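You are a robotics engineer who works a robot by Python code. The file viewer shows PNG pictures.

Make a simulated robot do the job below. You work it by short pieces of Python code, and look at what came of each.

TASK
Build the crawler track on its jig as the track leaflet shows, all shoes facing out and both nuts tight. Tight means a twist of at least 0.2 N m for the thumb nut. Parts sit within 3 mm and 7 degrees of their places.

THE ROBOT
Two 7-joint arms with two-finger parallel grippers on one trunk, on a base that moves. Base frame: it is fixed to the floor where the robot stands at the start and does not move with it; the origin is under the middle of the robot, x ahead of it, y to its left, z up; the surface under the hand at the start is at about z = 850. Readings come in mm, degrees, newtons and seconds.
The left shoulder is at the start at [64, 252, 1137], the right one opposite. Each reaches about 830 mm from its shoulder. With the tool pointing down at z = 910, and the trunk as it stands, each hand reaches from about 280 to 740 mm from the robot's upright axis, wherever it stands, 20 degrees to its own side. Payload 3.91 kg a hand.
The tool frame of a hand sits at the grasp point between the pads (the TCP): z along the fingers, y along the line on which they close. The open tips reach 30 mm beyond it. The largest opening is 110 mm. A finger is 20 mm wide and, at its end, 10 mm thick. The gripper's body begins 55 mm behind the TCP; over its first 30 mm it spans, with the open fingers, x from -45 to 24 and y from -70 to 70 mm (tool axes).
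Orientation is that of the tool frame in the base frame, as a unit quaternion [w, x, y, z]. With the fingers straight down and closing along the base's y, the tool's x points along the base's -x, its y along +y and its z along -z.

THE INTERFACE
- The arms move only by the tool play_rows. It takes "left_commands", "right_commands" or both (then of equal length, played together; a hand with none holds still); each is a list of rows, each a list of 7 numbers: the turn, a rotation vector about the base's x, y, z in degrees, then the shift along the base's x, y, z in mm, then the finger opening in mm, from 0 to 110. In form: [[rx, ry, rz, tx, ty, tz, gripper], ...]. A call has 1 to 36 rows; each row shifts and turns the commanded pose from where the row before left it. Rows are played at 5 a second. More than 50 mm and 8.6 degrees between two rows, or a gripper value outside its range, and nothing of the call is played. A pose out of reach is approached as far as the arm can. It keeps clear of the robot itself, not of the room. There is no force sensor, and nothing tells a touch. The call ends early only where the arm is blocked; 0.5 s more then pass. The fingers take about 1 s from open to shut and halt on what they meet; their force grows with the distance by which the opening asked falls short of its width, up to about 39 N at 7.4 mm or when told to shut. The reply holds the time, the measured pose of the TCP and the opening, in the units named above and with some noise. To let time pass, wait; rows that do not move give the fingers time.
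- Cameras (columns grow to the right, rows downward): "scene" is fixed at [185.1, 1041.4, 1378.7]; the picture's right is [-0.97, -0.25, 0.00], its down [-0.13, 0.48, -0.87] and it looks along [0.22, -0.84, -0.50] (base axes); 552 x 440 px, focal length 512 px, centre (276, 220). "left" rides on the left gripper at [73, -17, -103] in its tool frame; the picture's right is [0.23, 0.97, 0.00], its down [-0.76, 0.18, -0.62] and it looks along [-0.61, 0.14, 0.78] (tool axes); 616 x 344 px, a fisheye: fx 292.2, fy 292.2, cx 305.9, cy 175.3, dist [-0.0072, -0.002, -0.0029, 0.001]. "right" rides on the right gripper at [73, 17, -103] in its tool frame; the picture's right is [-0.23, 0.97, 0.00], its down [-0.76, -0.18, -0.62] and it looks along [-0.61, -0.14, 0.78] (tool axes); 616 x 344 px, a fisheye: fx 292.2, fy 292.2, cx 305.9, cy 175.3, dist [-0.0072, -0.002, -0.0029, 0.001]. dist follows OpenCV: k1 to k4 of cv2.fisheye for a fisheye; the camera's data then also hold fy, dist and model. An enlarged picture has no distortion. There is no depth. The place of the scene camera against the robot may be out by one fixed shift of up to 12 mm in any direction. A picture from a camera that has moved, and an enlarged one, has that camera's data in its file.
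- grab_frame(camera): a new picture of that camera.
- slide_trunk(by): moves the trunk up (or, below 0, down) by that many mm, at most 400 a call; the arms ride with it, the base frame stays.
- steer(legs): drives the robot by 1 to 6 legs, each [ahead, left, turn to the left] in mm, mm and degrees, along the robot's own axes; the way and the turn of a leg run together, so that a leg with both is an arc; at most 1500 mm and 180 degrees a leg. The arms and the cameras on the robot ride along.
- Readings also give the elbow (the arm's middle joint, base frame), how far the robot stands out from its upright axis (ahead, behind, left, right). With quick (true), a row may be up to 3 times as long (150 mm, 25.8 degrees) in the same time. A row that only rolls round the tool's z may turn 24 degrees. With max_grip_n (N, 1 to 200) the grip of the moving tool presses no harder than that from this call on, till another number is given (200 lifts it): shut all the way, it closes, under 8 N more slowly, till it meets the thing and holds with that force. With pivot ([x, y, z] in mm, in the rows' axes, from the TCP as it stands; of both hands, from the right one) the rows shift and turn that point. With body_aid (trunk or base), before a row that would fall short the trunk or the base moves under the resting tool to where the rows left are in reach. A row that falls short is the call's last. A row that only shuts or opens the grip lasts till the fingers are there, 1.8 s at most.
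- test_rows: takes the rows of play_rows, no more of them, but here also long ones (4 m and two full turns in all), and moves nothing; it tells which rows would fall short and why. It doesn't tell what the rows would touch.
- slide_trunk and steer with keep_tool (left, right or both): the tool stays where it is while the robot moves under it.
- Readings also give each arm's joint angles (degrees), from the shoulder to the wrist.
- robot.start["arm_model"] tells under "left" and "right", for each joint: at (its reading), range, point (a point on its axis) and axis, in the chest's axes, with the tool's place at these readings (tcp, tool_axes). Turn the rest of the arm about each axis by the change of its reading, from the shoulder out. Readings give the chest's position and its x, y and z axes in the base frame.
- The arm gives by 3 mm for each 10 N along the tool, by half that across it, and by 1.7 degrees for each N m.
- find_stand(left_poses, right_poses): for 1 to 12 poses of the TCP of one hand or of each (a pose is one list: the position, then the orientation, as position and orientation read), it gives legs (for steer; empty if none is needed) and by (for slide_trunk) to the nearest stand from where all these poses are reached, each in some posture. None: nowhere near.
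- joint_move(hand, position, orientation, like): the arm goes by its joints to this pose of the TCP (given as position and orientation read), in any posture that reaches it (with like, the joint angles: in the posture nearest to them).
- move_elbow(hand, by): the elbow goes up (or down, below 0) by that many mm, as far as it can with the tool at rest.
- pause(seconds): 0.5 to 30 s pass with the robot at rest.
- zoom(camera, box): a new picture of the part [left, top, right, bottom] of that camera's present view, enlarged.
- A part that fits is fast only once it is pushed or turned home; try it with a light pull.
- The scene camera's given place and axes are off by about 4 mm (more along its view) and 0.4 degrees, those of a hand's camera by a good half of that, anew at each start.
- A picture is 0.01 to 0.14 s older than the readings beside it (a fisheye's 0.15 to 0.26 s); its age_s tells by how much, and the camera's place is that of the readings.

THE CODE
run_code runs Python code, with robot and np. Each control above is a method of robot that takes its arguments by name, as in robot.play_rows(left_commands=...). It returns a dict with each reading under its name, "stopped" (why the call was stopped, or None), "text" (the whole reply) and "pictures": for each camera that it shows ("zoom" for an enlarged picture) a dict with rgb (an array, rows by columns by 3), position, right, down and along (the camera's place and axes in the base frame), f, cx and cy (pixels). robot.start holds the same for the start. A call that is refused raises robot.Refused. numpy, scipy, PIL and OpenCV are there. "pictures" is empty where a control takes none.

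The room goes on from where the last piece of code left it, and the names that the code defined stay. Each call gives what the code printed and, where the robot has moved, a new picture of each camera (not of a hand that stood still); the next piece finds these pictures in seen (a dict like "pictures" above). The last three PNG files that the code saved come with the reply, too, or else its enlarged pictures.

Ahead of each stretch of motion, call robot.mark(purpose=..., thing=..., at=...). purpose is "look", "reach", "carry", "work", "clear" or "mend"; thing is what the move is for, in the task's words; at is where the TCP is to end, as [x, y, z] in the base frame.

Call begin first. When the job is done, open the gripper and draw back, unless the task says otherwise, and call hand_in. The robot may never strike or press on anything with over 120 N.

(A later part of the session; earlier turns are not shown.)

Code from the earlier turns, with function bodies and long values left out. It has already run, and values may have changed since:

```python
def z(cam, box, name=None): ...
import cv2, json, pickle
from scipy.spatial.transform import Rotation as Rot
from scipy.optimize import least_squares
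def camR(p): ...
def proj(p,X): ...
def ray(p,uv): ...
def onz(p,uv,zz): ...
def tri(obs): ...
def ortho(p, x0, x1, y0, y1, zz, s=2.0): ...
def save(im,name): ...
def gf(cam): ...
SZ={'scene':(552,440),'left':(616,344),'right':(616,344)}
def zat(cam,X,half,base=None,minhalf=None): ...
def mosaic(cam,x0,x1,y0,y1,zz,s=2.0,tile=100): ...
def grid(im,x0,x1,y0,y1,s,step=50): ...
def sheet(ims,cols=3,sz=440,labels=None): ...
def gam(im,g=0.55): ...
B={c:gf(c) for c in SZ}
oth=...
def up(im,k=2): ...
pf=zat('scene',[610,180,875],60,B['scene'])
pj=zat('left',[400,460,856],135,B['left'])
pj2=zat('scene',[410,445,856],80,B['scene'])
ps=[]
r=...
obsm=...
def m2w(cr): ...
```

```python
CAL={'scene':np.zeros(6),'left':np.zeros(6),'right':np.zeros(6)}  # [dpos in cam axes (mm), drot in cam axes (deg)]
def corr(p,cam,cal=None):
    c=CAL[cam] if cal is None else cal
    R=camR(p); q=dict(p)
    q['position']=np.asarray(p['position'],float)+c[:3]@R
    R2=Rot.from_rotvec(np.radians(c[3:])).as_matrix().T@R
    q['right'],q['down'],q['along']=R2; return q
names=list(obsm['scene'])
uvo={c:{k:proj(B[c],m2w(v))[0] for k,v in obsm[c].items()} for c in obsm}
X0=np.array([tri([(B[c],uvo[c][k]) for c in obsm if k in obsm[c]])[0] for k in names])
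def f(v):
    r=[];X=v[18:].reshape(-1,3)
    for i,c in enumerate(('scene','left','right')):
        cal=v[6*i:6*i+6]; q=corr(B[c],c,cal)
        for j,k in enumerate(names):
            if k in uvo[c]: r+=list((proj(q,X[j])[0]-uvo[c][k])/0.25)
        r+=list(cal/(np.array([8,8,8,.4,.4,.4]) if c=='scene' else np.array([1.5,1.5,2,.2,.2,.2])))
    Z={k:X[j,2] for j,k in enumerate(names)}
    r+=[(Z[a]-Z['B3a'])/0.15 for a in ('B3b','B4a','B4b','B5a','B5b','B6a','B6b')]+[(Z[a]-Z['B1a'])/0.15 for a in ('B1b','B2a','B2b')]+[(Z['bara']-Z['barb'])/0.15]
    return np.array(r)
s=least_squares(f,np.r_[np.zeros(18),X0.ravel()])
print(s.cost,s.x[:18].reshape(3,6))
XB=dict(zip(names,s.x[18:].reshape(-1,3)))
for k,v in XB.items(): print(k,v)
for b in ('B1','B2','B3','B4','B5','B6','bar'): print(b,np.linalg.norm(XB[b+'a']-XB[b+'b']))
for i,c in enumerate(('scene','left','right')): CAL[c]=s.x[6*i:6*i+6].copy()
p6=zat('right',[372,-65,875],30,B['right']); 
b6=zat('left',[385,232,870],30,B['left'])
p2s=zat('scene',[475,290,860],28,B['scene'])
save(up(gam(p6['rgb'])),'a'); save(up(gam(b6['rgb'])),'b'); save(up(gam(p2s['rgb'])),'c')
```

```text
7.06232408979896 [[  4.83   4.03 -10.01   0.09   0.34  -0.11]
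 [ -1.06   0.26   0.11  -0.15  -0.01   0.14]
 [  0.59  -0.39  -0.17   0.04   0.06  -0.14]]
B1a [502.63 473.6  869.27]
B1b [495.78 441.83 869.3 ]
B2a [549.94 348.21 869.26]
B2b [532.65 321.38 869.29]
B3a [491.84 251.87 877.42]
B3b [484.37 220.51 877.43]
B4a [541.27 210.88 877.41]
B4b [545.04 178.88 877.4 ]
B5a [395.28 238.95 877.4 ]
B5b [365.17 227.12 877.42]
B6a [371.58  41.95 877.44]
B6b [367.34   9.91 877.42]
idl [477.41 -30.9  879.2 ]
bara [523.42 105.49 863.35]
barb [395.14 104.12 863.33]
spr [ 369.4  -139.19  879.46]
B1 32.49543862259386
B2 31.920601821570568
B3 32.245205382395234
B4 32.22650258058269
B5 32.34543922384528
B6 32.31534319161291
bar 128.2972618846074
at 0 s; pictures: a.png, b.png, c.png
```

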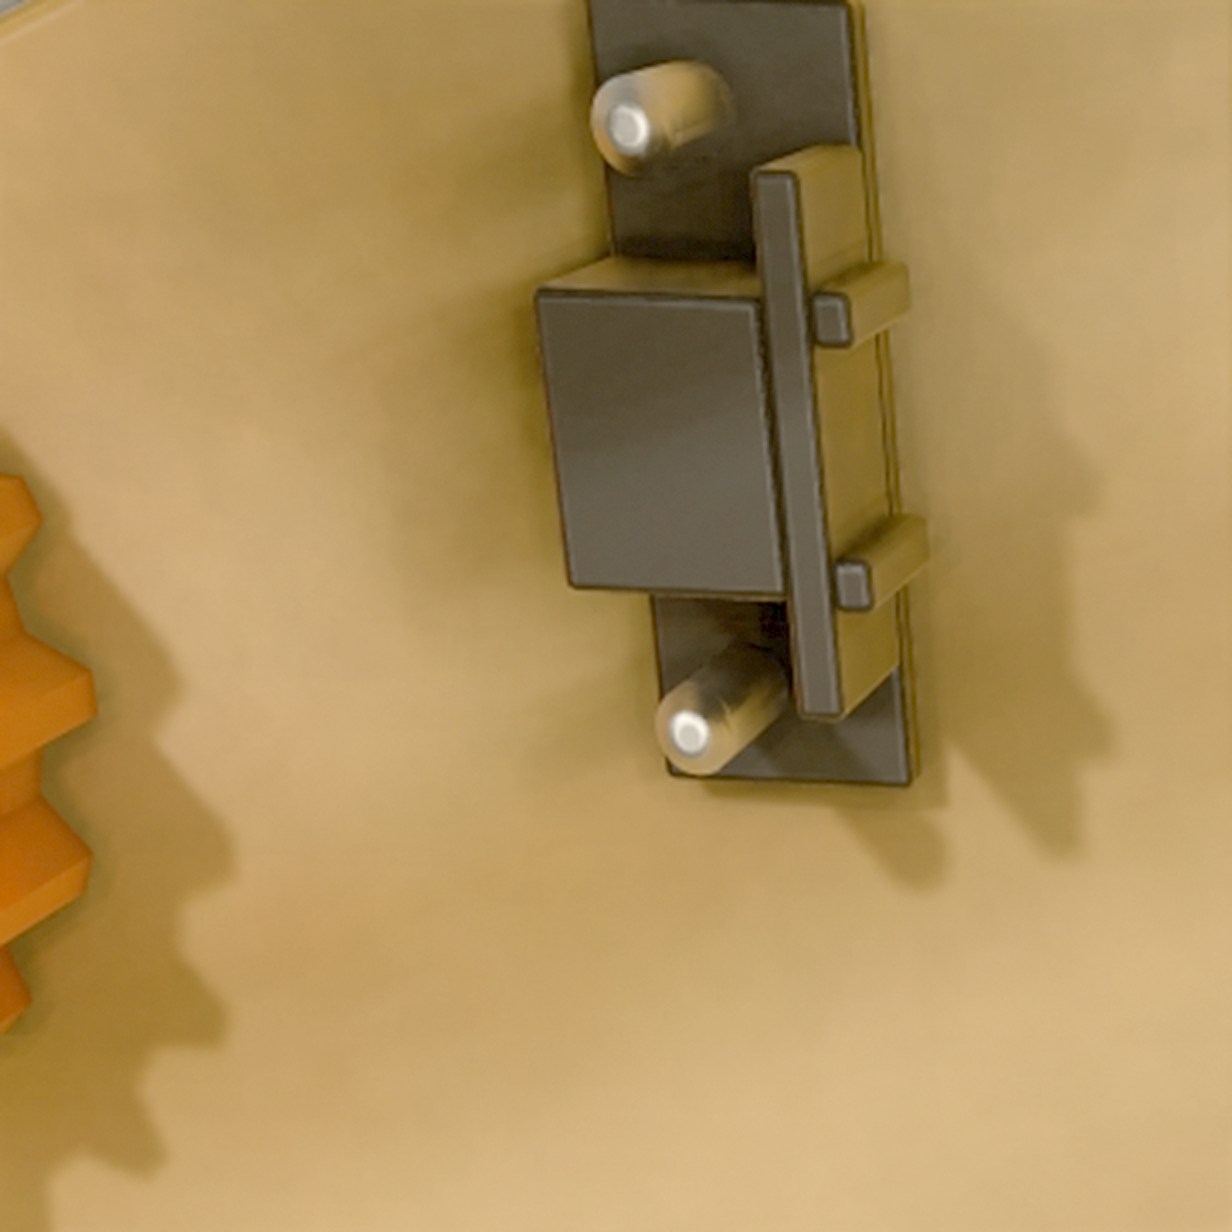

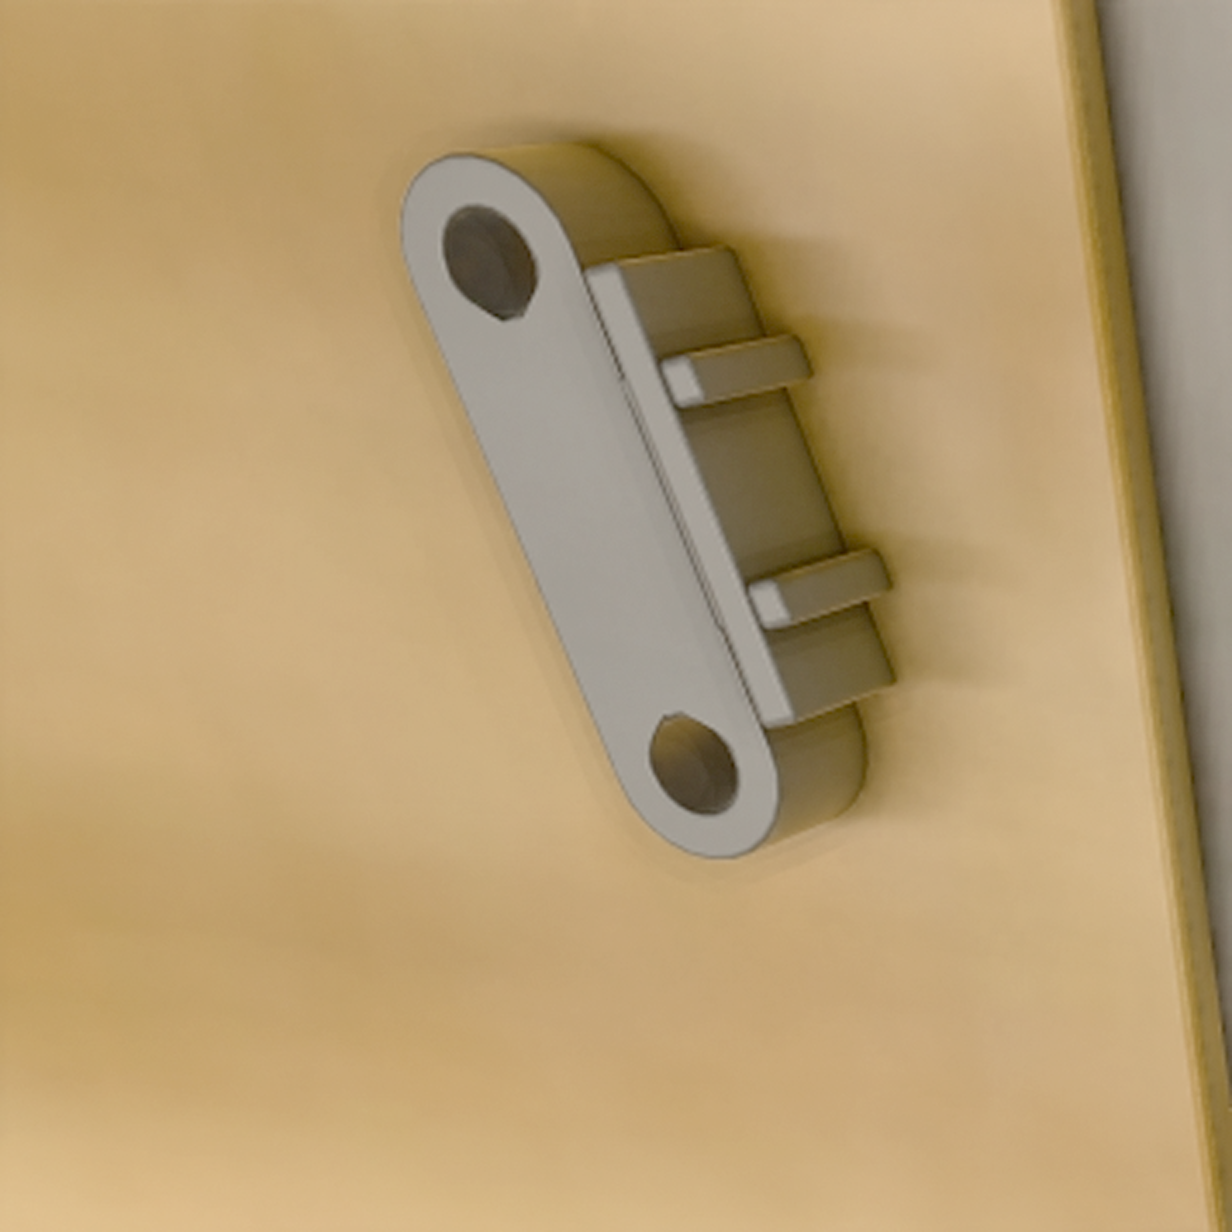

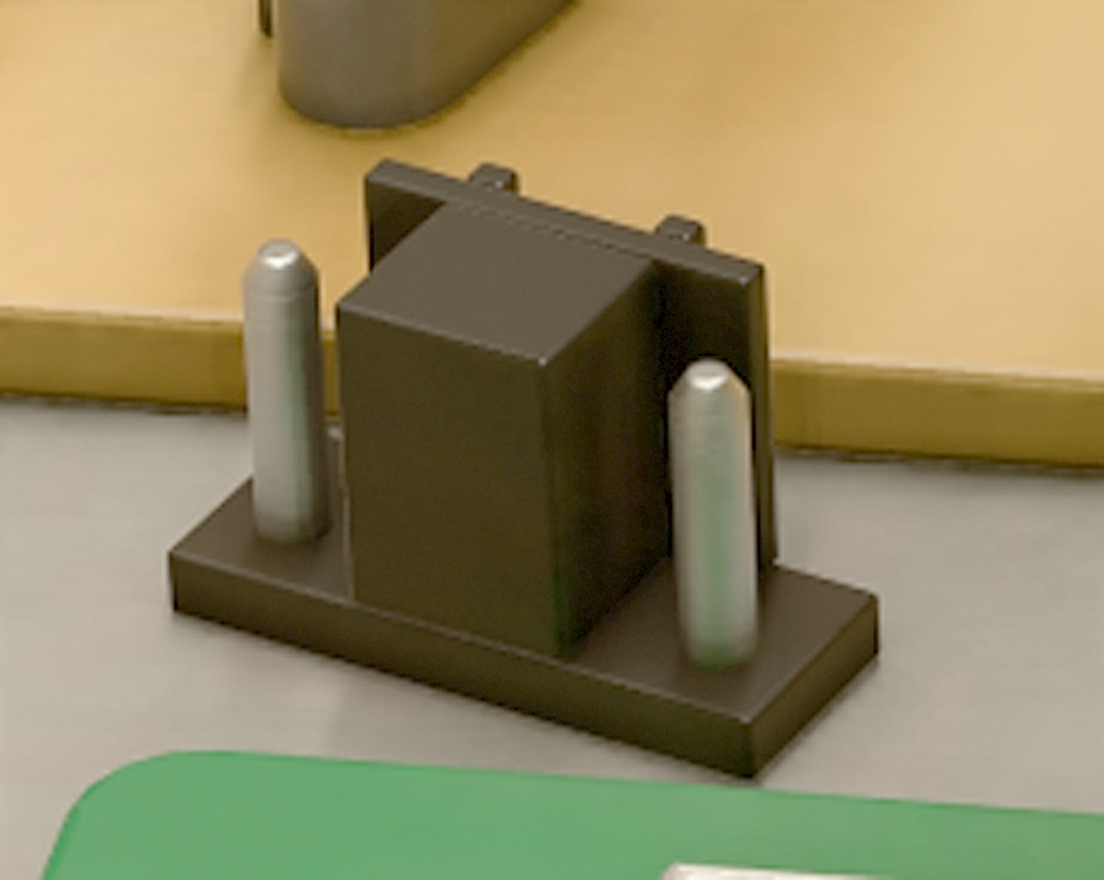

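```python
src = r'''
from scipy.ndimage import map_coordinates, gaussian_filter
SH=dict(pitch=32.,
 pb_u=22.,pb_v0=-6.5,pb_v1=10.5,pb_h=4.,pk_u=7.7,pk_v0=-6.5,p_h=24.,ps_u=14.5,ps_v0=8.,ps_v1=10.5,pg_u=7.,pg_w=1.25,pg_v=12.5,pin_r=2.5,pin_h=26.,pin_c=3.,pin_t=1.2,
 b_r=6.5,b_h=19.,b_hr=3.3,bs_u=14.5,bs_v0=8.,bs_v1=10.5,bg_v=12.5,
 f_u=86.,f_v=17.,f_h=4.,fk_u=25.,fk_v=11.,fk_h=24.,ax=64.,ax_r=6.,ax_h=28.,st_r=4.,st_h=44.,
 t_r=17.,t_h=5.,t_hr=4.7,i_r=29.,w_h=21.,w_hr=6.7,s_r=33.,n_r=13.,n_h=12.,n_hr=4.,n_z0=2.,
 j_v=38.,j_e=102.,j_pu=24.,j_pv=11.,j_fu=88.,j_fv=19.,j_h=3.,j_w=1.,j_U=132.,j_V=64.)
def seg(a,b,n):
    a=np.array(a,float);b=np.array(b,float);t=((np.arange(n)+1.0)/(n+1))[:,None]
    d=(b-a)/np.linalg.norm(b-a); return a+(b-a)*t,np.tile(d,(n,1))
def arc(cx,cy,r,zz,n,a0=0,a1=360):
    a=np.radians(a0+(a1-a0)*(np.arange(n)+.5)/n)
    return np.stack([cx+r*np.cos(a),cy+r*np.sin(a),np.full(n,zz)],1),np.stack([-np.sin(a),np.cos(a),0*a],1)
def sil(cx,cy,r,z0,z1,C,n):
    d=np.array([C[0]-cx,C[1]-cy]);D=np.linalg.norm(d);a=np.arctan2(d[1],d[0]);b=np.arccos(min(1,r/max(D,1e-6)))
    return [seg([cx+r*np.cos(a+s*b),cy+r*np.sin(a+s*b),z0],[cx+r*np.cos(a+s*b),cy+r*np.sin(a+s*b),z1],n) for s in (1,-1)]
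def boxe(lo,hi,n,bottom=True):
    E=[]
    for zz in ([lo[2],hi[2]] if bottom else [hi[2]]):
        if n[0]:
            for y in (lo[1],hi[1]): E.append(seg([lo[0],y,zz],[hi[0],y,zz],n[0]))
        if n[1]:
            for x in (lo[0],hi[0]): E.append(seg([x,lo[1],zz],[x,hi[1],zz],n[1]))
    if n[2]:
        for x in (lo[0],hi[0]):
            for y in (lo[1],hi[1]): E.append(seg([x,y,lo[2]],[x,y,hi[2]],n[2]))
    return E
def m_pin(s,C):
    E=[];O=[]
    def bx(lo,hi,n,b=True): E.extend(boxe(lo,hi,n,b));O.append(('b',lo,hi))
    bx([-s['pb_u'],s['pb_v0'],0],[s['pb_u'],s['pb_v1'],s['pb_h']],(16,8,2))
    lo=[-s['pk_u'],s['pk_v0'],s['pb_h']];hi=[s['pk_u'],s['ps_v0'],s['p_h']];O.append(('b',lo,hi))
    E.append(seg([lo[0],lo[1],hi[2]],[hi[0],lo[1],hi[2]],8))
    for x in (lo[0],hi[0]):
        E.append(seg([x,lo[1],hi[2]],[x,hi[1],hi[2]],7));E.append(seg([x,lo[1],lo[2]],[x,lo[1],hi[2]],8))
    bx([-s['ps_u'],s['ps_v0'],s['pb_h']],[s['ps_u'],s['ps_v1'],s['p_h']],(12,1,8),False)
    for g in (-1,1):
        lo=[g*s['pg_u']-s['pg_w'],s['ps_v1'],s['pb_h']];hi=[g*s['pg_u']+s['pg_w'],s['pg_v'],s['p_h']];O.append(('b',lo,hi))
        E.append(seg([lo[0],hi[1],hi[2]],[hi[0],hi[1],hi[2]],2))
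        for x in (lo[0],hi[0]): E.append(seg([x,hi[1],lo[2]],[x,hi[1],hi[2]],4))
        u=g*s['pitch']/2
        E.extend(sil(u,0,s['pin_r'],s['pb_h'],s['pin_h']-s['pin_c'],C,10));O.append(('c',u,0,s['pin_r'],s['pb_h'],s['pin_h']-s['pin_c']))
        E.append(arc(u,0,s['pin_t'],s['pin_h'],8))
    return E,O
def stad(E,O,h,r,z0,z1,C,n=14,na=12,nz=6):
    for zz in (z0,z1):
        for g in (-1,1):
            E.append(seg([-h,g*r,zz],[h,g*r,zz],n)); E.append(arc(g*h,0,r,zz,na,-90 if g>0 else 90,90 if g>0 else 270))
    for g in (-1,1): E.extend(sil(g*h,0,r,z0,z1,C,nz));O.append(('c',g*h,0,r,z0,z1))
    O.append(('b',[-h,-r,z0],[h,r,z1]))
def m_bush(s,C):
    E=[];O=[];h=s['pitch']/2
    stad(E,O,h,s['b_r'],0,s['b_h'],C)
    for g in (-1,1): E.append(arc(g*h,0,s['b_hr'],s['b_h'],18,*((-130,130) if g>0 else (50,310))))
    lo=[-s['bs_u'],s['bs_v0'],0];hi=[s['bs_u'],s['bs_v1'],s['b_h']];E.extend(boxe(lo,hi,(10,1,6)));O.append(('b',lo,hi))
    O.append(('b',[-7.5,0,0],[7.5,s['bs_v1'],s['b_h']]))
    for g in (-1,1):
        lo=[g*s['pg_u']-s['pg_w'],s['bs_v1'],0];hi=[g*s['pg_u']+s['pg_w'],s['bg_v'],s['b_h']];O.append(('b',lo,hi))
        E.append(seg([lo[0],hi[1],hi[2]],[hi[0],hi[1],hi[2]],2))
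        for x in (lo[0],hi[0]): E.append(seg([x,hi[1],lo[2]],[x,hi[1],hi[2]],4))
    return E,O
def m_frame(s,C):
    E=[];O=[]
    def bx(lo,hi,n,b=True): E.extend(boxe(lo,hi,n,b));O.append(('b',lo,hi))
    bx([-s['f_u'],-s['f_v'],0],[s['f_u'],s['f_v'],s['f_h']],(40,10,0))
    bx([-s['fk_u'],-s['fk_v'],s['f_h']],[s['fk_u'],s['fk_v'],s['fk_h']],(14,8,6),False)
    for g in (-1,1):
        u=g*s['ax']
        E.extend(sil(u,0,s['ax_r'],s['f_h'],s['ax_h']-1,C,10));O.append(('c',u,0,s['ax_r'],s['f_h'],s['ax_h']))
        E.append(arc(u,0,s['ax_r'],s['f_h'],16))
        E.extend(sil(u,0,s['st_r'],s['ax_h'],s['st_h']-2,C,7));O.append(('c',u,0,s['st_r'],s['ax_h'],s['st_h']-2))
        E.append(arc(u,0,s['st_r']-1,s['st_h'],14))
    return E,O
def m_bar(s,C):
    E=[];O=[];stad(E,O,s['ax'],s['t_r'],0,s['t_h'],C,40,20,0+1)
    for g in (-1,1): E.append(arc(g*s['ax'],0,s['t_hr'],s['t_h'],24))
    return E,O
def m_idl(s,C):
    E=[arc(0,0,s['i_r'],s['w_h'],60),arc(0,0,s['i_r'],0,60),arc(0,0,s['w_hr'],s['w_h'],40)]+sil(0,0,s['i_r'],0,s['w_h'],C,8)
    return E,[('c',0,0,s['i_r'],0,s['w_h'])]
def m_spr(s,C):
    E=[arc(0,0,s['w_hr'],s['w_h'],40)]
    N=int(s.get('s_n',16))
    for k in range(N):
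        a=2*np.pi*k/N;c,sn=np.cos(a),np.sin(a);R=lambda x,y,zz:[c*x-sn*y,sn*x+c*y,zz]
        for g in (-1,1):
            E.append(seg(R(s['s_r'],g*s['s_t'],s['w_h']),R(s['s_r0'],g*s['s_b'],s['w_h']),2))
        E.append(seg(R(s['s_r'],-s['s_t'],s['w_h']),R(s['s_r'],s['s_t'],s['w_h']),1))
    return E,[('c',0,0,s['s_r0'],0,s['w_h'])]
SH.update(s_r0=29.,s_t=1.,s_b=3.2,s_n=16)
def m_nut(s,C):
    E=[arc(0,0,s['n_r'],s['n_h'],48),arc(0,0,s['n_r'],s['n_z0'],48),arc(0,0,s['n_hr'],s['n_h'],36)]+sil(0,0,s['n_r'],s['n_z0'],s['n_h'],C,6)
    return E,[('c',0,0,s['n_r'],s['n_z0'],s['n_h'])]
def pockets(s):
    P=[(u,g*s['j_v'],s['j_pu'],s['j_pv']) for g in (1,-1) for u in (-2*s['pitch'],0,2*s['pitch'])]
    P+=[(g*s['j_e'],0,s['j_pv'],s['j_pu']) for g in (1,-1)]
    return P+[(0,0,s['j_fu'],s['j_fv'])]
MODELS=dict(pin=m_pin,bush=m_bush,frame=m_frame,bar=m_bar,idl=m_idl,spr=m_spr,nut=m_nut)
def hidden(P,C,O,eps=0.25):
    D=C-P;H=np.zeros(len(P),bool)
    with np.errstate(divide='ignore',invalid='ignore'):
        for o in O:
            if o[0]=='b':
                lo=np.array(o[1])+eps;hi=np.array(o[2])-eps
                t1=(lo-P)/D;t2=(hi-P)/D
                tn=np.minimum(t1,t2).max(1);tf=np.maximum(t1,t2).min(1)
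            else:
                _,cx,cy,r,z0,z1=o;r=r-eps
                px=P[:,0]-cx;py=P[:,1]-cy;a=D[:,0]**2+D[:,1]**2;b=px*D[:,0]+py*D[:,1];c=px*px+py*py-r*r
                di=b*b-a*c;sq=np.sqrt(np.where(di>0,di,np.nan))
                t1=(z0+eps-P[:,2])/D[:,2];t2=(z1-eps-P[:,2])/D[:,2]
                tn=np.maximum((-b-sq)/a,np.minimum(t1,t2));tf=np.minimum((-b+sq)/a,np.maximum(t1,t2))
            H|=(tn<tf)&(tf>0)&(tn<1)
    return H
def Rz(a): return Rot.from_euler('z',a,degrees=True).as_matrix()
def T_(p,R=None):
    T=np.eye(4);T[:3,3]=p
    if R is not None:T[:3,:3]=R
    return T
def yawof(T): return np.degrees(np.arctan2(T[1,0],T[0,0]))
def ap(T,P): return np.asarray(P,float)@T[:3,:3].T+T[:3,3]
def inv(T): return np.linalg.inv(T)
def dT(T,d):
    U=T.copy();U[:3,3]+=d[:3];U[:3,:3]=Rot.from_rotvec(np.radians(d[3:6])).as_matrix()@T[:3,:3];return U
def desc(T): return 'p=%s yaw=%.2f up=%s tilt=%.2f'%(np.round(T[:3,3],2),yawof(T),np.round(T[:3,2],3).tolist(),np.degrees(np.arccos(np.clip(T[2,2],-1,1))))
def mpts(kind,T,q,s):
    C=ap(inv(T),q['position']);E,O=MODELS[kind](s,C)
    return np.vstack([e[0] for e in E]),np.vstack([e[1] for e in E]),O,C
def prep(v):
    if 'G' not in v:
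        g=(v['pic']['rgb'].astype(np.float32)/255)**0.55*255
        v['G']=[gaussian_filter(g[...,i],v.get('blur',1.0)) for i in range(3)]
    return v
def visible(v,name,objs,s,q):
    kind,T=objs[name];P,Tn,O,C=mpts(kind,T,q,s);W=ap(T,P);vis=~hidden(P,C,O)
    for k,(k2,T2) in list(objs.items())+list(v.get('occ',{}).items()):
        if k==name or k2=='jig' or np.linalg.norm(T2[:3,3]-T[:3,3])>220: continue
        C2=ap(inv(T2),q['position']);vis&=~hidden(ap(inv(T2),W),C2,MODELS[k2](s,C2)[1],-0.3 if k2!='grip' else -1.5)
    uv=proj(q,W);h,w=v['pic']['rgb'].shape[:2]
    vis&=(uv[:,0]>4)&(uv[:,0]<w-5)&(uv[:,1]>4)&(uv[:,1]<h-5)
    t=proj(q,W+0.1*Tn@T[:3,:3].T)-uv;tn=np.linalg.norm(t,axis=1)
    sc=q['f']/np.maximum((W-q['position'])@np.asarray(q['along']),1)
    vis&=tn>0.1*sc*0.15
    t/=np.maximum(tn,1e-9)[:,None]
    return uv,t,vis,sc
def match(v,name,objs,s,q,rng_mm):
    uv,t,vis,sc=visible(v,name,objs,s,q);idx=np.where(vis)[0]
    if len(idx)<4: return None
    uv=uv[idx];t=t[idx];n=np.stack([-t[:,1],t[:,0]],1);sc=sc[idx]
    rng=max(3.,rng_mm*np.median(sc));d=np.arange(-np.ceil(rng)-1,np.ceil(rng)+1.01,0.5)
    prof=np.zeros((3,len(idx),len(d)))
    for o in (-2,0,2):
        X=uv[:,None,:]+n[:,None,:]*d[None,:,None]+o*t[:,None,:]
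        for c in range(3): prof[c]+=map_coordinates(v['G'][c],[X[...,1]-PIXO,X[...,0]-PIXO],order=1,mode='nearest')/3
    if objs[name][0]=='jig':
        g=np.minimum(prof[0],prof[2]);g=gaussian_filter(g,(0,max(1,1.0*np.median(sc))));g=g-g.min(1,keepdims=True);g=g/4
    else:
        g=np.sqrt((np.gradient(prof,0.5,axis=2)**2).mean(0));g=gaussian_filter(g,(0,1.0))
    pk=np.zeros_like(g);pk[:,1:-1]=np.where((g[:,1:-1]>=g[:,:-2])&(g[:,1:-1]>g[:,2:]),g[:,1:-1],0)
    scr=np.sqrt(pk)*np.exp(-0.5*(d/(0.7*rng))**2);j=np.clip(scr.argmax(1),1,len(d)-2);ii=np.arange(len(idx))
    a,b,c=g[ii,j-1],g[ii,j],g[ii,j+1];off=d[j]+0.5*np.clip(0.5*(a-c)/np.minimum(a-2*b+c,-1e-6),-1,1)
    w=np.clip((pk[ii,j]-0.8)/4,0,1);ok=w>0
    if ok.sum()<4: return None
    return dict(idx=idx[ok],uv=(uv+n*off[:,None])[ok],n=n[ok],w=w[ok],sc=sc[ok],nvis=len(idx))
PIXO=0.5
def fit(views,objs,free,shape=(),cal=(),rngs=(2,1.2,0.7,0.4,0.4),calprior=None,verbose=True,extra=None,commit=True):
    """free: name -> string of dofs out of x y z a b c (a,b,c: turns about base x,y,z)"""
    objs=dict(objs);s=dict(SH);cl={k:CAL[k].copy() for k in CAL};c0={k:CAL[k].copy() for k in CAL}
    for v in views: prep(v)
    lay=[];n=0
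    for k,f in free.items(): lay.append((k,['xyzabc'.index(c) for c in f],n));n+=len(f)
    ns=n;n+=len(shape);nc=n;n+=6*len(cal)
    def unpack(x):
        o=dict(objs)
        for k,ii,a in lay:
            d=np.zeros(6);d[ii]=x[a:a+len(ii)];o[k]=(objs[k][0],dT(objs[k][1],d))
        s2=dict(s)
        for i,k in enumerate(shape): s2[k]=s[k]+x[ns+i]
        c2=dict(cl)
        for i,k in enumerate(cal): c2[k]=cl[k]+x[nc+6*i:nc+6*i+6]
        return o,s2,c2
    for rg in rngs:
        Ms=[]
        for v in views:
            q=corr(v['pic'],v['cam'],cl[v['cam']])
            for name in v['objs']:
                if name not in objs: continue
                m=match(v,name,objs,s,q,rg)
                if m: Ms.append((v,name,m))
        def one(M,o,s2,c2):
            v,name,m=M;q=corr(v['pic'],v['cam'],c2[v['cam']]);kind,T=o[name]
            P=mpts(kind,T,q,s2)[0][m['idx']]
            return ((proj(q,ap(T,P))-m['uv'])*m['n']).sum(1)/m['sc']
        def pri(x):
            o,s2,c2=unpack(x);r=list(x*0.02)
            for k in cal: r+=list((c2[k]-(calprior or c0)[k])/(np.array([8,8,8,.4,.4,.4]) if k=='scene' else np.array([1.5,1.5,1.5,.2,.2,.2]))*0.3)
            if extra: r+=list(extra(o,s2,c2))
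            return np.array(r)
        x=np.zeros(n);base=unpack(x);pert=[unpack(np.eye(n)[i]*0.01) for i in range(n)]
        rs=[];Js=[]
        for M in Ms:
            r0=one(M,*base);J=np.zeros((len(r0),n));cols=list(range(ns,nc))
            for k,ii,a in lay:
                if k==M[1]: cols+=list(range(a,a+len(ii)))
            for i,k in enumerate(cal):
                if k==M[0]['cam']: cols+=list(range(nc+6*i,nc+6*i+6))
            for i in cols: J[:,i]=(one(M,*pert[i])-r0)/0.01
            rs.append(r0);Js.append(J)
        if not Ms: print('no matches');return objs
        r=np.concatenate(rs);J=np.vstack(Js);w0=np.concatenate([M[2]['w']*M[0].get('wt',1) for M in Ms])
        rp=pri(x);Jp=np.stack([(pri(np.eye(n)[i]*0.01)-rp)/0.01 for i in range(n)],1) if n else np.zeros((len(rp),0))
        for it in range(8):
            e=r+J@x;w=w0/(1+(e/max(0.12,rg*0.3))**2)
            H=J.T@(J*w[:,None])+Jp.T@Jp
            x=-np.linalg.solve(H,J.T@(w*r)+Jp.T@rp) if n else x
        objs,s,cl=unpack(x)
    e=r+J@x;a=0;info={}
    for M in Ms:
        k=len(M[2]['idx']);ee=e[a:a+k];a+=k
        info.setdefault(M[1],[]).append('%s %d/%d %.2f'%(M[0]['cam'][0],(abs(ee)<0.25).sum(),M[2]['nvis'],np.median(abs(ee))))
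    if verbose:
        for k in free: print(k,desc(objs[k][1]),'|','; '.join(info.get(k,[])))
        if shape: print({k:round(float(s[k]),2) for k in shape})
        for k in cal: print(k,np.round(cl[k],3).tolist())
    if commit: SH.update(s);CAL.update(cl)
    fit.H=H;fit.info=info
    return objs
def overlay(v,objs,names=None,k=1.5,g=0.6):
    q=corr(v['pic'],v['cam']);im=cv2.resize(gam(v['pic']['rgb'],g),None,fx=k,fy=k,interpolation=cv2.INTER_CUBIC)
    for name in (names or v['objs']):
        if name not in objs: continue
        uv,t,vis,sc=visible(v,name,objs,SH,q)
        for p,tt in zip(uv[vis],t[vis]):
            a=((p-2*tt-PIXO+.5)*k-.5)*16;b=((p+2*tt-PIXO+.5)*k-.5)*16
            cv2.line(im,(int(a[0]),int(a[1])),(int(b[0]),int(b[1])),(255,0,0) if objs[name][0] not in('spr',) else (0,255,255),1,cv2.LINE_AA,4)
    return im
'''
open('lib1.py','w').write(src); exec(src)
def view(cam,X,half,objs,base=None):
    b=base if base is not None else gf(cam)
    bc=corr(b,cam); X=np.asarray(X,float)
    # square box about the point, in the camera's present picture
    d=X-bc['position']; d/=np.linalg.norm(d); e1=np.cross(bc['down'],d); e1/=np.linalg.norm(e1); e2=np.cross(d,e1)
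    uv=proj(bc,X+half*np.array([e1,-e1,e2,-e2])); W,H=SZ[cam]
    l,t=uv.min(0); r,bt=uv.max(0); l=max(0,l);t=max(0,t);r=min(W,r);bt=min(H,bt)
    if r-l<6 or bt-t<6: return None
    p=robot.zoom(camera=cam,box=[float(l),float(t),float(r),float(bt)])['pictures']['zoom']
    return dict(pic=p,cam=cam,objs=list(objs))
OB={}
def bush_from(a,b,shoe_dir,z0):
    c=(a+b)/2; u=(a-b)[:2]; u/=np.linalg.norm(u); v=np.array([-u[1],u[0]])
    if v@np.array(shoe_dir)<0: u=-u
    return T_([c[0],c[1],z0],Rz(np.degrees(np.arctan2(u[1],u[0]))))
for k,sd,z0 in (('B1',(-1,0),850),('B2',(-1,0),850),('B3',(1,0),858),('B4',(1,0),858),('B5',(0,1),858),('B6',(1,0),858)):
    OB[k]=('bush',bush_from(XB[k+'a'],XB[k+'b'],sd,z0))
V0=[]
for k in list(OB):
    for c in SZ:
        if (k,c) in (('B4','left'),): continue
        v=view(c,ap(OB[k][1],[0,2,10]),32,[k],B[c])
        if v: V0.append(v)
OB=fit(V0,OB,{k:'xyzc' for k in OB},shape=['b_r','b_h','b_hr','bs_u','bs_v0','bs_v1','bg_v','pg_u','pg_w'],cal=['scene','left','right'],calprior={k:np.zeros(6) for k in CAL},rngs=(1.5,1,0.7,0.5,0.4))
save(sheet([overlay(v,OB) for v in V0[:12]],4,400),'a')
```

```text
B1 p=[499.78 457.25 851.1 ] yaw=77.61 up=[0.0, 0.0, 1.0] tilt=0.00 | s 138/174 0.06; l 114/183 0.13; r 144/178 0.11
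B2 p=[541.75 334.23 851.31] yaw=57.30 up=[0.0, 0.0, 1.0] tilt=0.00 | s 156/183 0.05; l 146/184 0.05; r 148/193 0.12
B3 p=[488.9  236.08 859.25] yaw=-103.41 up=[0.0, 0.0, 1.0] tilt=0.00 | s 143/161 0.05; l 132/160 0.06; r 150/175 0.08
B4 p=[543.81 195.   859.39] yaw=-83.47 up=[0.0, 0.0, 1.0] tilt=0.00 | s 140/173 0.07; r 136/157 0.05
B5 p=[381.26 233.03 859.41] yaw=22.38 up=[0.0, 0.0, 1.0] tilt=0.00 | s 143/184 0.05; l 140/184 0.12
B6 p=[370.57  26.46 859.27] yaw=-98.00 up=[0.0, 0.0, 1.0] tilt=0.00 | s 147/172 0.08; l 133/174 0.08; r 109/131 0.11
{'b_r': 6.33, 'b_h': 19.57, 'b_hr': 3.19, 'bs_u': 14.42, 'bs_v0': 7.58, 'bs_v1': 10.36, 'bg_v': 12.8, 'pg_u': 7.03, 'pg_w': 1.51}
scene [4.717, 2.156, -8.648, 0.067, 0.289, -0.094]
left [-1.763, 0.501, 0.016, -0.224, -0.002, 0.097]
right [1.216, -0.909, -0.228, -0.181, 0.075, -0.11]
at 0 s; pictures: a.png
```

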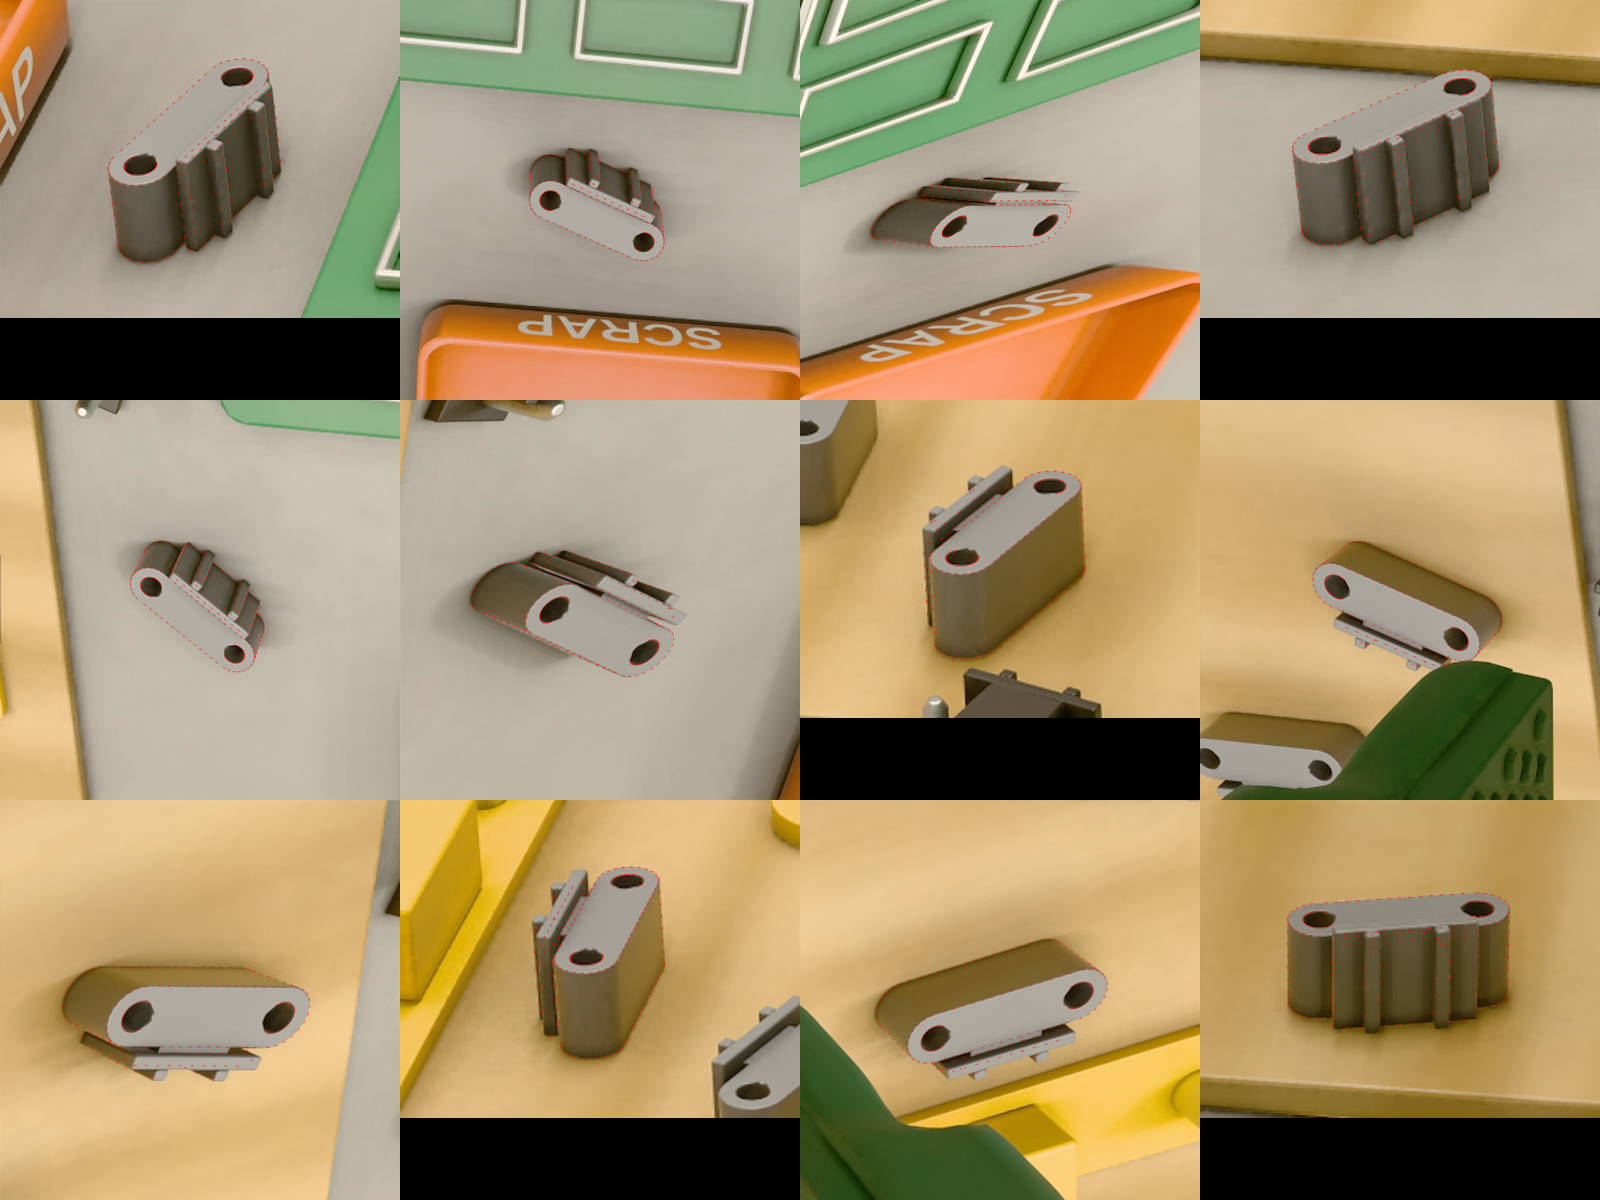

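```python
src=src.replace("hi=[s['bs_u'],s['bs_v1'],s['b_h']]","hi=[s['bs_u'],s['bs_v1'],s['bs_h']]").replace("s['bg_v'],s['b_h']]","s['bg_v'],s['bs_h']]")
keep=dict(SH); exec(src); SH.update(keep); SH.update(bs_h=21.,bs_v0=8,bs_v1=10.5)
def m_jig(s,C):
    E=[]
    for (u,v,a,b) in pockets(s):
        a+=s['j_w'];b+=s['j_w']
        for g in (-1,1):
            E.append(seg([u-a+2,v+g*b,s['j_h']],[u+a-2,v+g*b,s['j_h']],int(a/2)))
            E.append(seg([u+g*a,v-b+2,s['j_h']],[u+g*a,v+b-2,s['j_h']],int(round(b/2)) if 0 else (5 if b<22 else 10)))
    return E,[]
def m_jig(s,C):
    E=[]
    for i,(u,v,a,b) in enumerate(pockets(s)):
        a+=s['j_w'];b+=s['j_w'];na,nb=((10,5) if i<6 else (5,10) if i<8 else (30,8))
        for g in (-1,1):
            E.append(seg([u-a+2,v+g*b,s['j_h']],[u+a-2,v+g*b,s['j_h']],na))
            E.append(seg([u+g*a,v-b+2,s['j_h']],[u+g*a,v+b-2,s['j_h']],nb))
    return E,[]
MODELS['jig']=m_jig
def mz(cam,cr,zz): return onz(corr(B[cam],cam),proj(B[cam],m2w(cr)),zz)[0]
def mt(**kw): return tri([(corr(B[c],c),proj(B[c],m2w(cr))[0]) for c,cr in kw.items()])
print(mt(right=(421,391),left=(458,392),scene=(512,366)),mt(right=(843,238),left=(886,239),scene=(947,214)))
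for k,cam,a,b,sd,z0 in (('P2','left',(458,392),(447,446),(0,-1),851.2),('P5','right',(843,238),(869,283),(0,1),859.3),('P6','right',(988,533),(994,591),(0,1),859.3),('P4','right',(846,115),(884,76),(-1,-1),859.3)):
    OB[k]=('pin',bush_from(mz(cam,a,z0+26),mz(cam,b,z0+26),sd,z0))
# jig rib corners
for nm,l,sc in (('f1',(77,515),(111,492)),('f2',(341,480),(375,456)),('f3',(347,534),(381,511)),('f4',(84,569),(118,546))): print(nm,mt(left=l,scene=sc))
for nm,l,sc in (('p1',(67,465),(103,440)),('p2',(141,455),(176,431)),('p3',(144,486),(179,463)),('e1',(31,512),(67,488)),('e2',(65,507),(99,484)),('e3',(72,582),(107,559))): print(nm,mt(left=l,scene=sc))
print('stud',mt(right=(467,194),scene=(652,169)),mt(right=(687,165),left=(762,171),scene=(860,141)))
print('N1',mt(right=(1278,60),left=(1301,63),scene=(1332,43)))
print('B7',mt(right=(1269,385),left=(1293,383),scene=(1317,357)),mt(right=(1238,421),left=(1264,421),scene=(1299,395)))
```

```text
(array([480.05, 299.34, 876.65]), array([0.47, 0.39, 0.4 ])) (array([570.13,  37.91, 884.86]), array([0.18, 0.45, 0.3 ]))
f1 (array([406.09, 543.08, 864.88]), array([0.08, 0.08]))
f2 (array([428.15, 372.68, 866.37]), array([0.25, 0.25]))
f3 (array([392.9 , 368.82, 866.48]), array([0.21, 0.21]))
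f4 (array([371.07, 538.53, 864.9 ]), array([0.04, 0.04]))
p1 (array([438.75, 549.36, 865.85]), array([0.68, 0.68]))
p2 (array([444.87, 501.59, 865.69]), array([0.4, 0.4]))
p3 (array([424.48, 499.58, 865.71]), array([0.04, 0.04]))
e1 (array([408.15, 572.56, 865.68]), array([0.33, 0.33]))
e2 (array([411.31, 550.86, 864.82]), array([0.1, 0.1]))
e3 (array([362.56, 546.12, 865.32]), array([0.11, 0.11]))
stud (array([583.57, 252.29, 902.35]), array([0.01, 0.01])) (array([600.1 , 126.25, 902.39]), array([0.37, 0.45, 0.09]))
N1 (array([ 688.11, -232.98,  874.1 ]), array([0.68, 0.21, 0.66]))
B7 (array([ 487.14, -229.63,  871.66]), array([0.52, 0.69, 0.97])) (array([ 461.74, -206.99,  875.71]), array([0.9 , 0.58, 0.54]))
at 0 s; pictures: none, as the robot has not moved
```

```python
OB['jig']=('jig',T_([399.5,455.8,862.7],Rz(-82.6)))   # u runs from sprocket end to idler end, v away from the robot
SH.update(j_v=38.6,j_e=101.,j_pu=23.,j_pv=9.5,j_fu=85,j_fv=17)
VJ=[]
for c in SZ:
    for uu in (-85,-30,30,85):
        v=view(c,ap(OB['jig'][1],[uu,0,3]),62,['jig'],B[c])
        if v and not(c=='right' and uu<-50): VJ.append(v)
OB=fit(VJ,OB,{'jig':'xyzc'},shape=['j_v','j_e','j_pu','j_pv','j_fu','j_fv'],rngs=(3,2,1.5,1,1))
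save(sheet([overlay(v,OB) for v in VJ],4,400),'a')
VP=[]
for k in ('P2','P4','P5','P6'):
    for c in SZ:
        v=view(c,ap(OB[k][1],[0,2,12]),32,[k],B[c])
        if v: VP.append(v)
OB=fit(VP,OB,{k:'xyzc' for k in ('P2','P4','P5','P6')},shape=['pb_u','pb_v0','pb_v1','pb_h','pk_u','pk_v0','p_h','ps_u','ps_v0','ps_v1','pg_v','pin_r','pin_h','pin_t'],rngs=(2,1.5,1,0.7,0.5,0.4))
save(sheet([overlay(v,OB) for v in VP],4,400),'b')
```

```text
jig p=[399.87 456.29 863.4 ] yaw=-82.34 up=[0.0, 0.0, 1.0] tilt=0.00 | s 174/175 0.12; s 248/252 0.14; s 237/238 0.13; s 141/173 0.17; l 132/132 0.07; l 193/193 0.04; l 192/192 0.03; l 135/135 0.07; r 225/225 0.14; r 222/232 0.18; r 228/232 0.18
{'j_v': 40.66, 'j_e': 104.59, 'j_pu': 22.65, 'j_pv': 9.16, 'j_fu': 84.65, 'j_fv': 16.66}
P2 p=[463.92 303.24 851.27] yaw=168.27 up=[0.0, 0.0, 1.0] tilt=0.00 | s 100/207 0.15; l 97/208 0.16; r 96/211 0.09
P4 p=[656.16  24.31 859.87] yaw=138.52 up=[0.0, 0.0, 1.0] tilt=0.00 | s 82/176 0.13; l 57/182 0.29; r 54/198 0.30
P5 p=[556.89  30.29 859.55] yaw=29.79 up=[0.0, 0.0, 1.0] tilt=0.00 | s 118/202 0.17; l 158/204 0.11; r 130/209 0.13
P6 p=[373.85 -51.36 859.51] yaw=7.42 up=[0.0, 0.0, 1.0] tilt=0.00 | s 99/204 0.17; l 71/214 0.25; r 64/214 0.19
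{'pb_u': 21.95, 'pb_v0': -6.6, 'pb_v1': 10.16, 'pb_h': 4.55, 'pk_u': 8.05, 'pk_v0': -7.11, 'p_h': 24.98, 'ps_u': 14.65, 'ps_v0': 7.29, 'ps_v1': 10.25, 'pg_v': 11.4, 'pin_r': 2.37, 'pin_h': 25.07, 'pin_t': 1.09}
at 0 s; pictures: a.png, b.png
```

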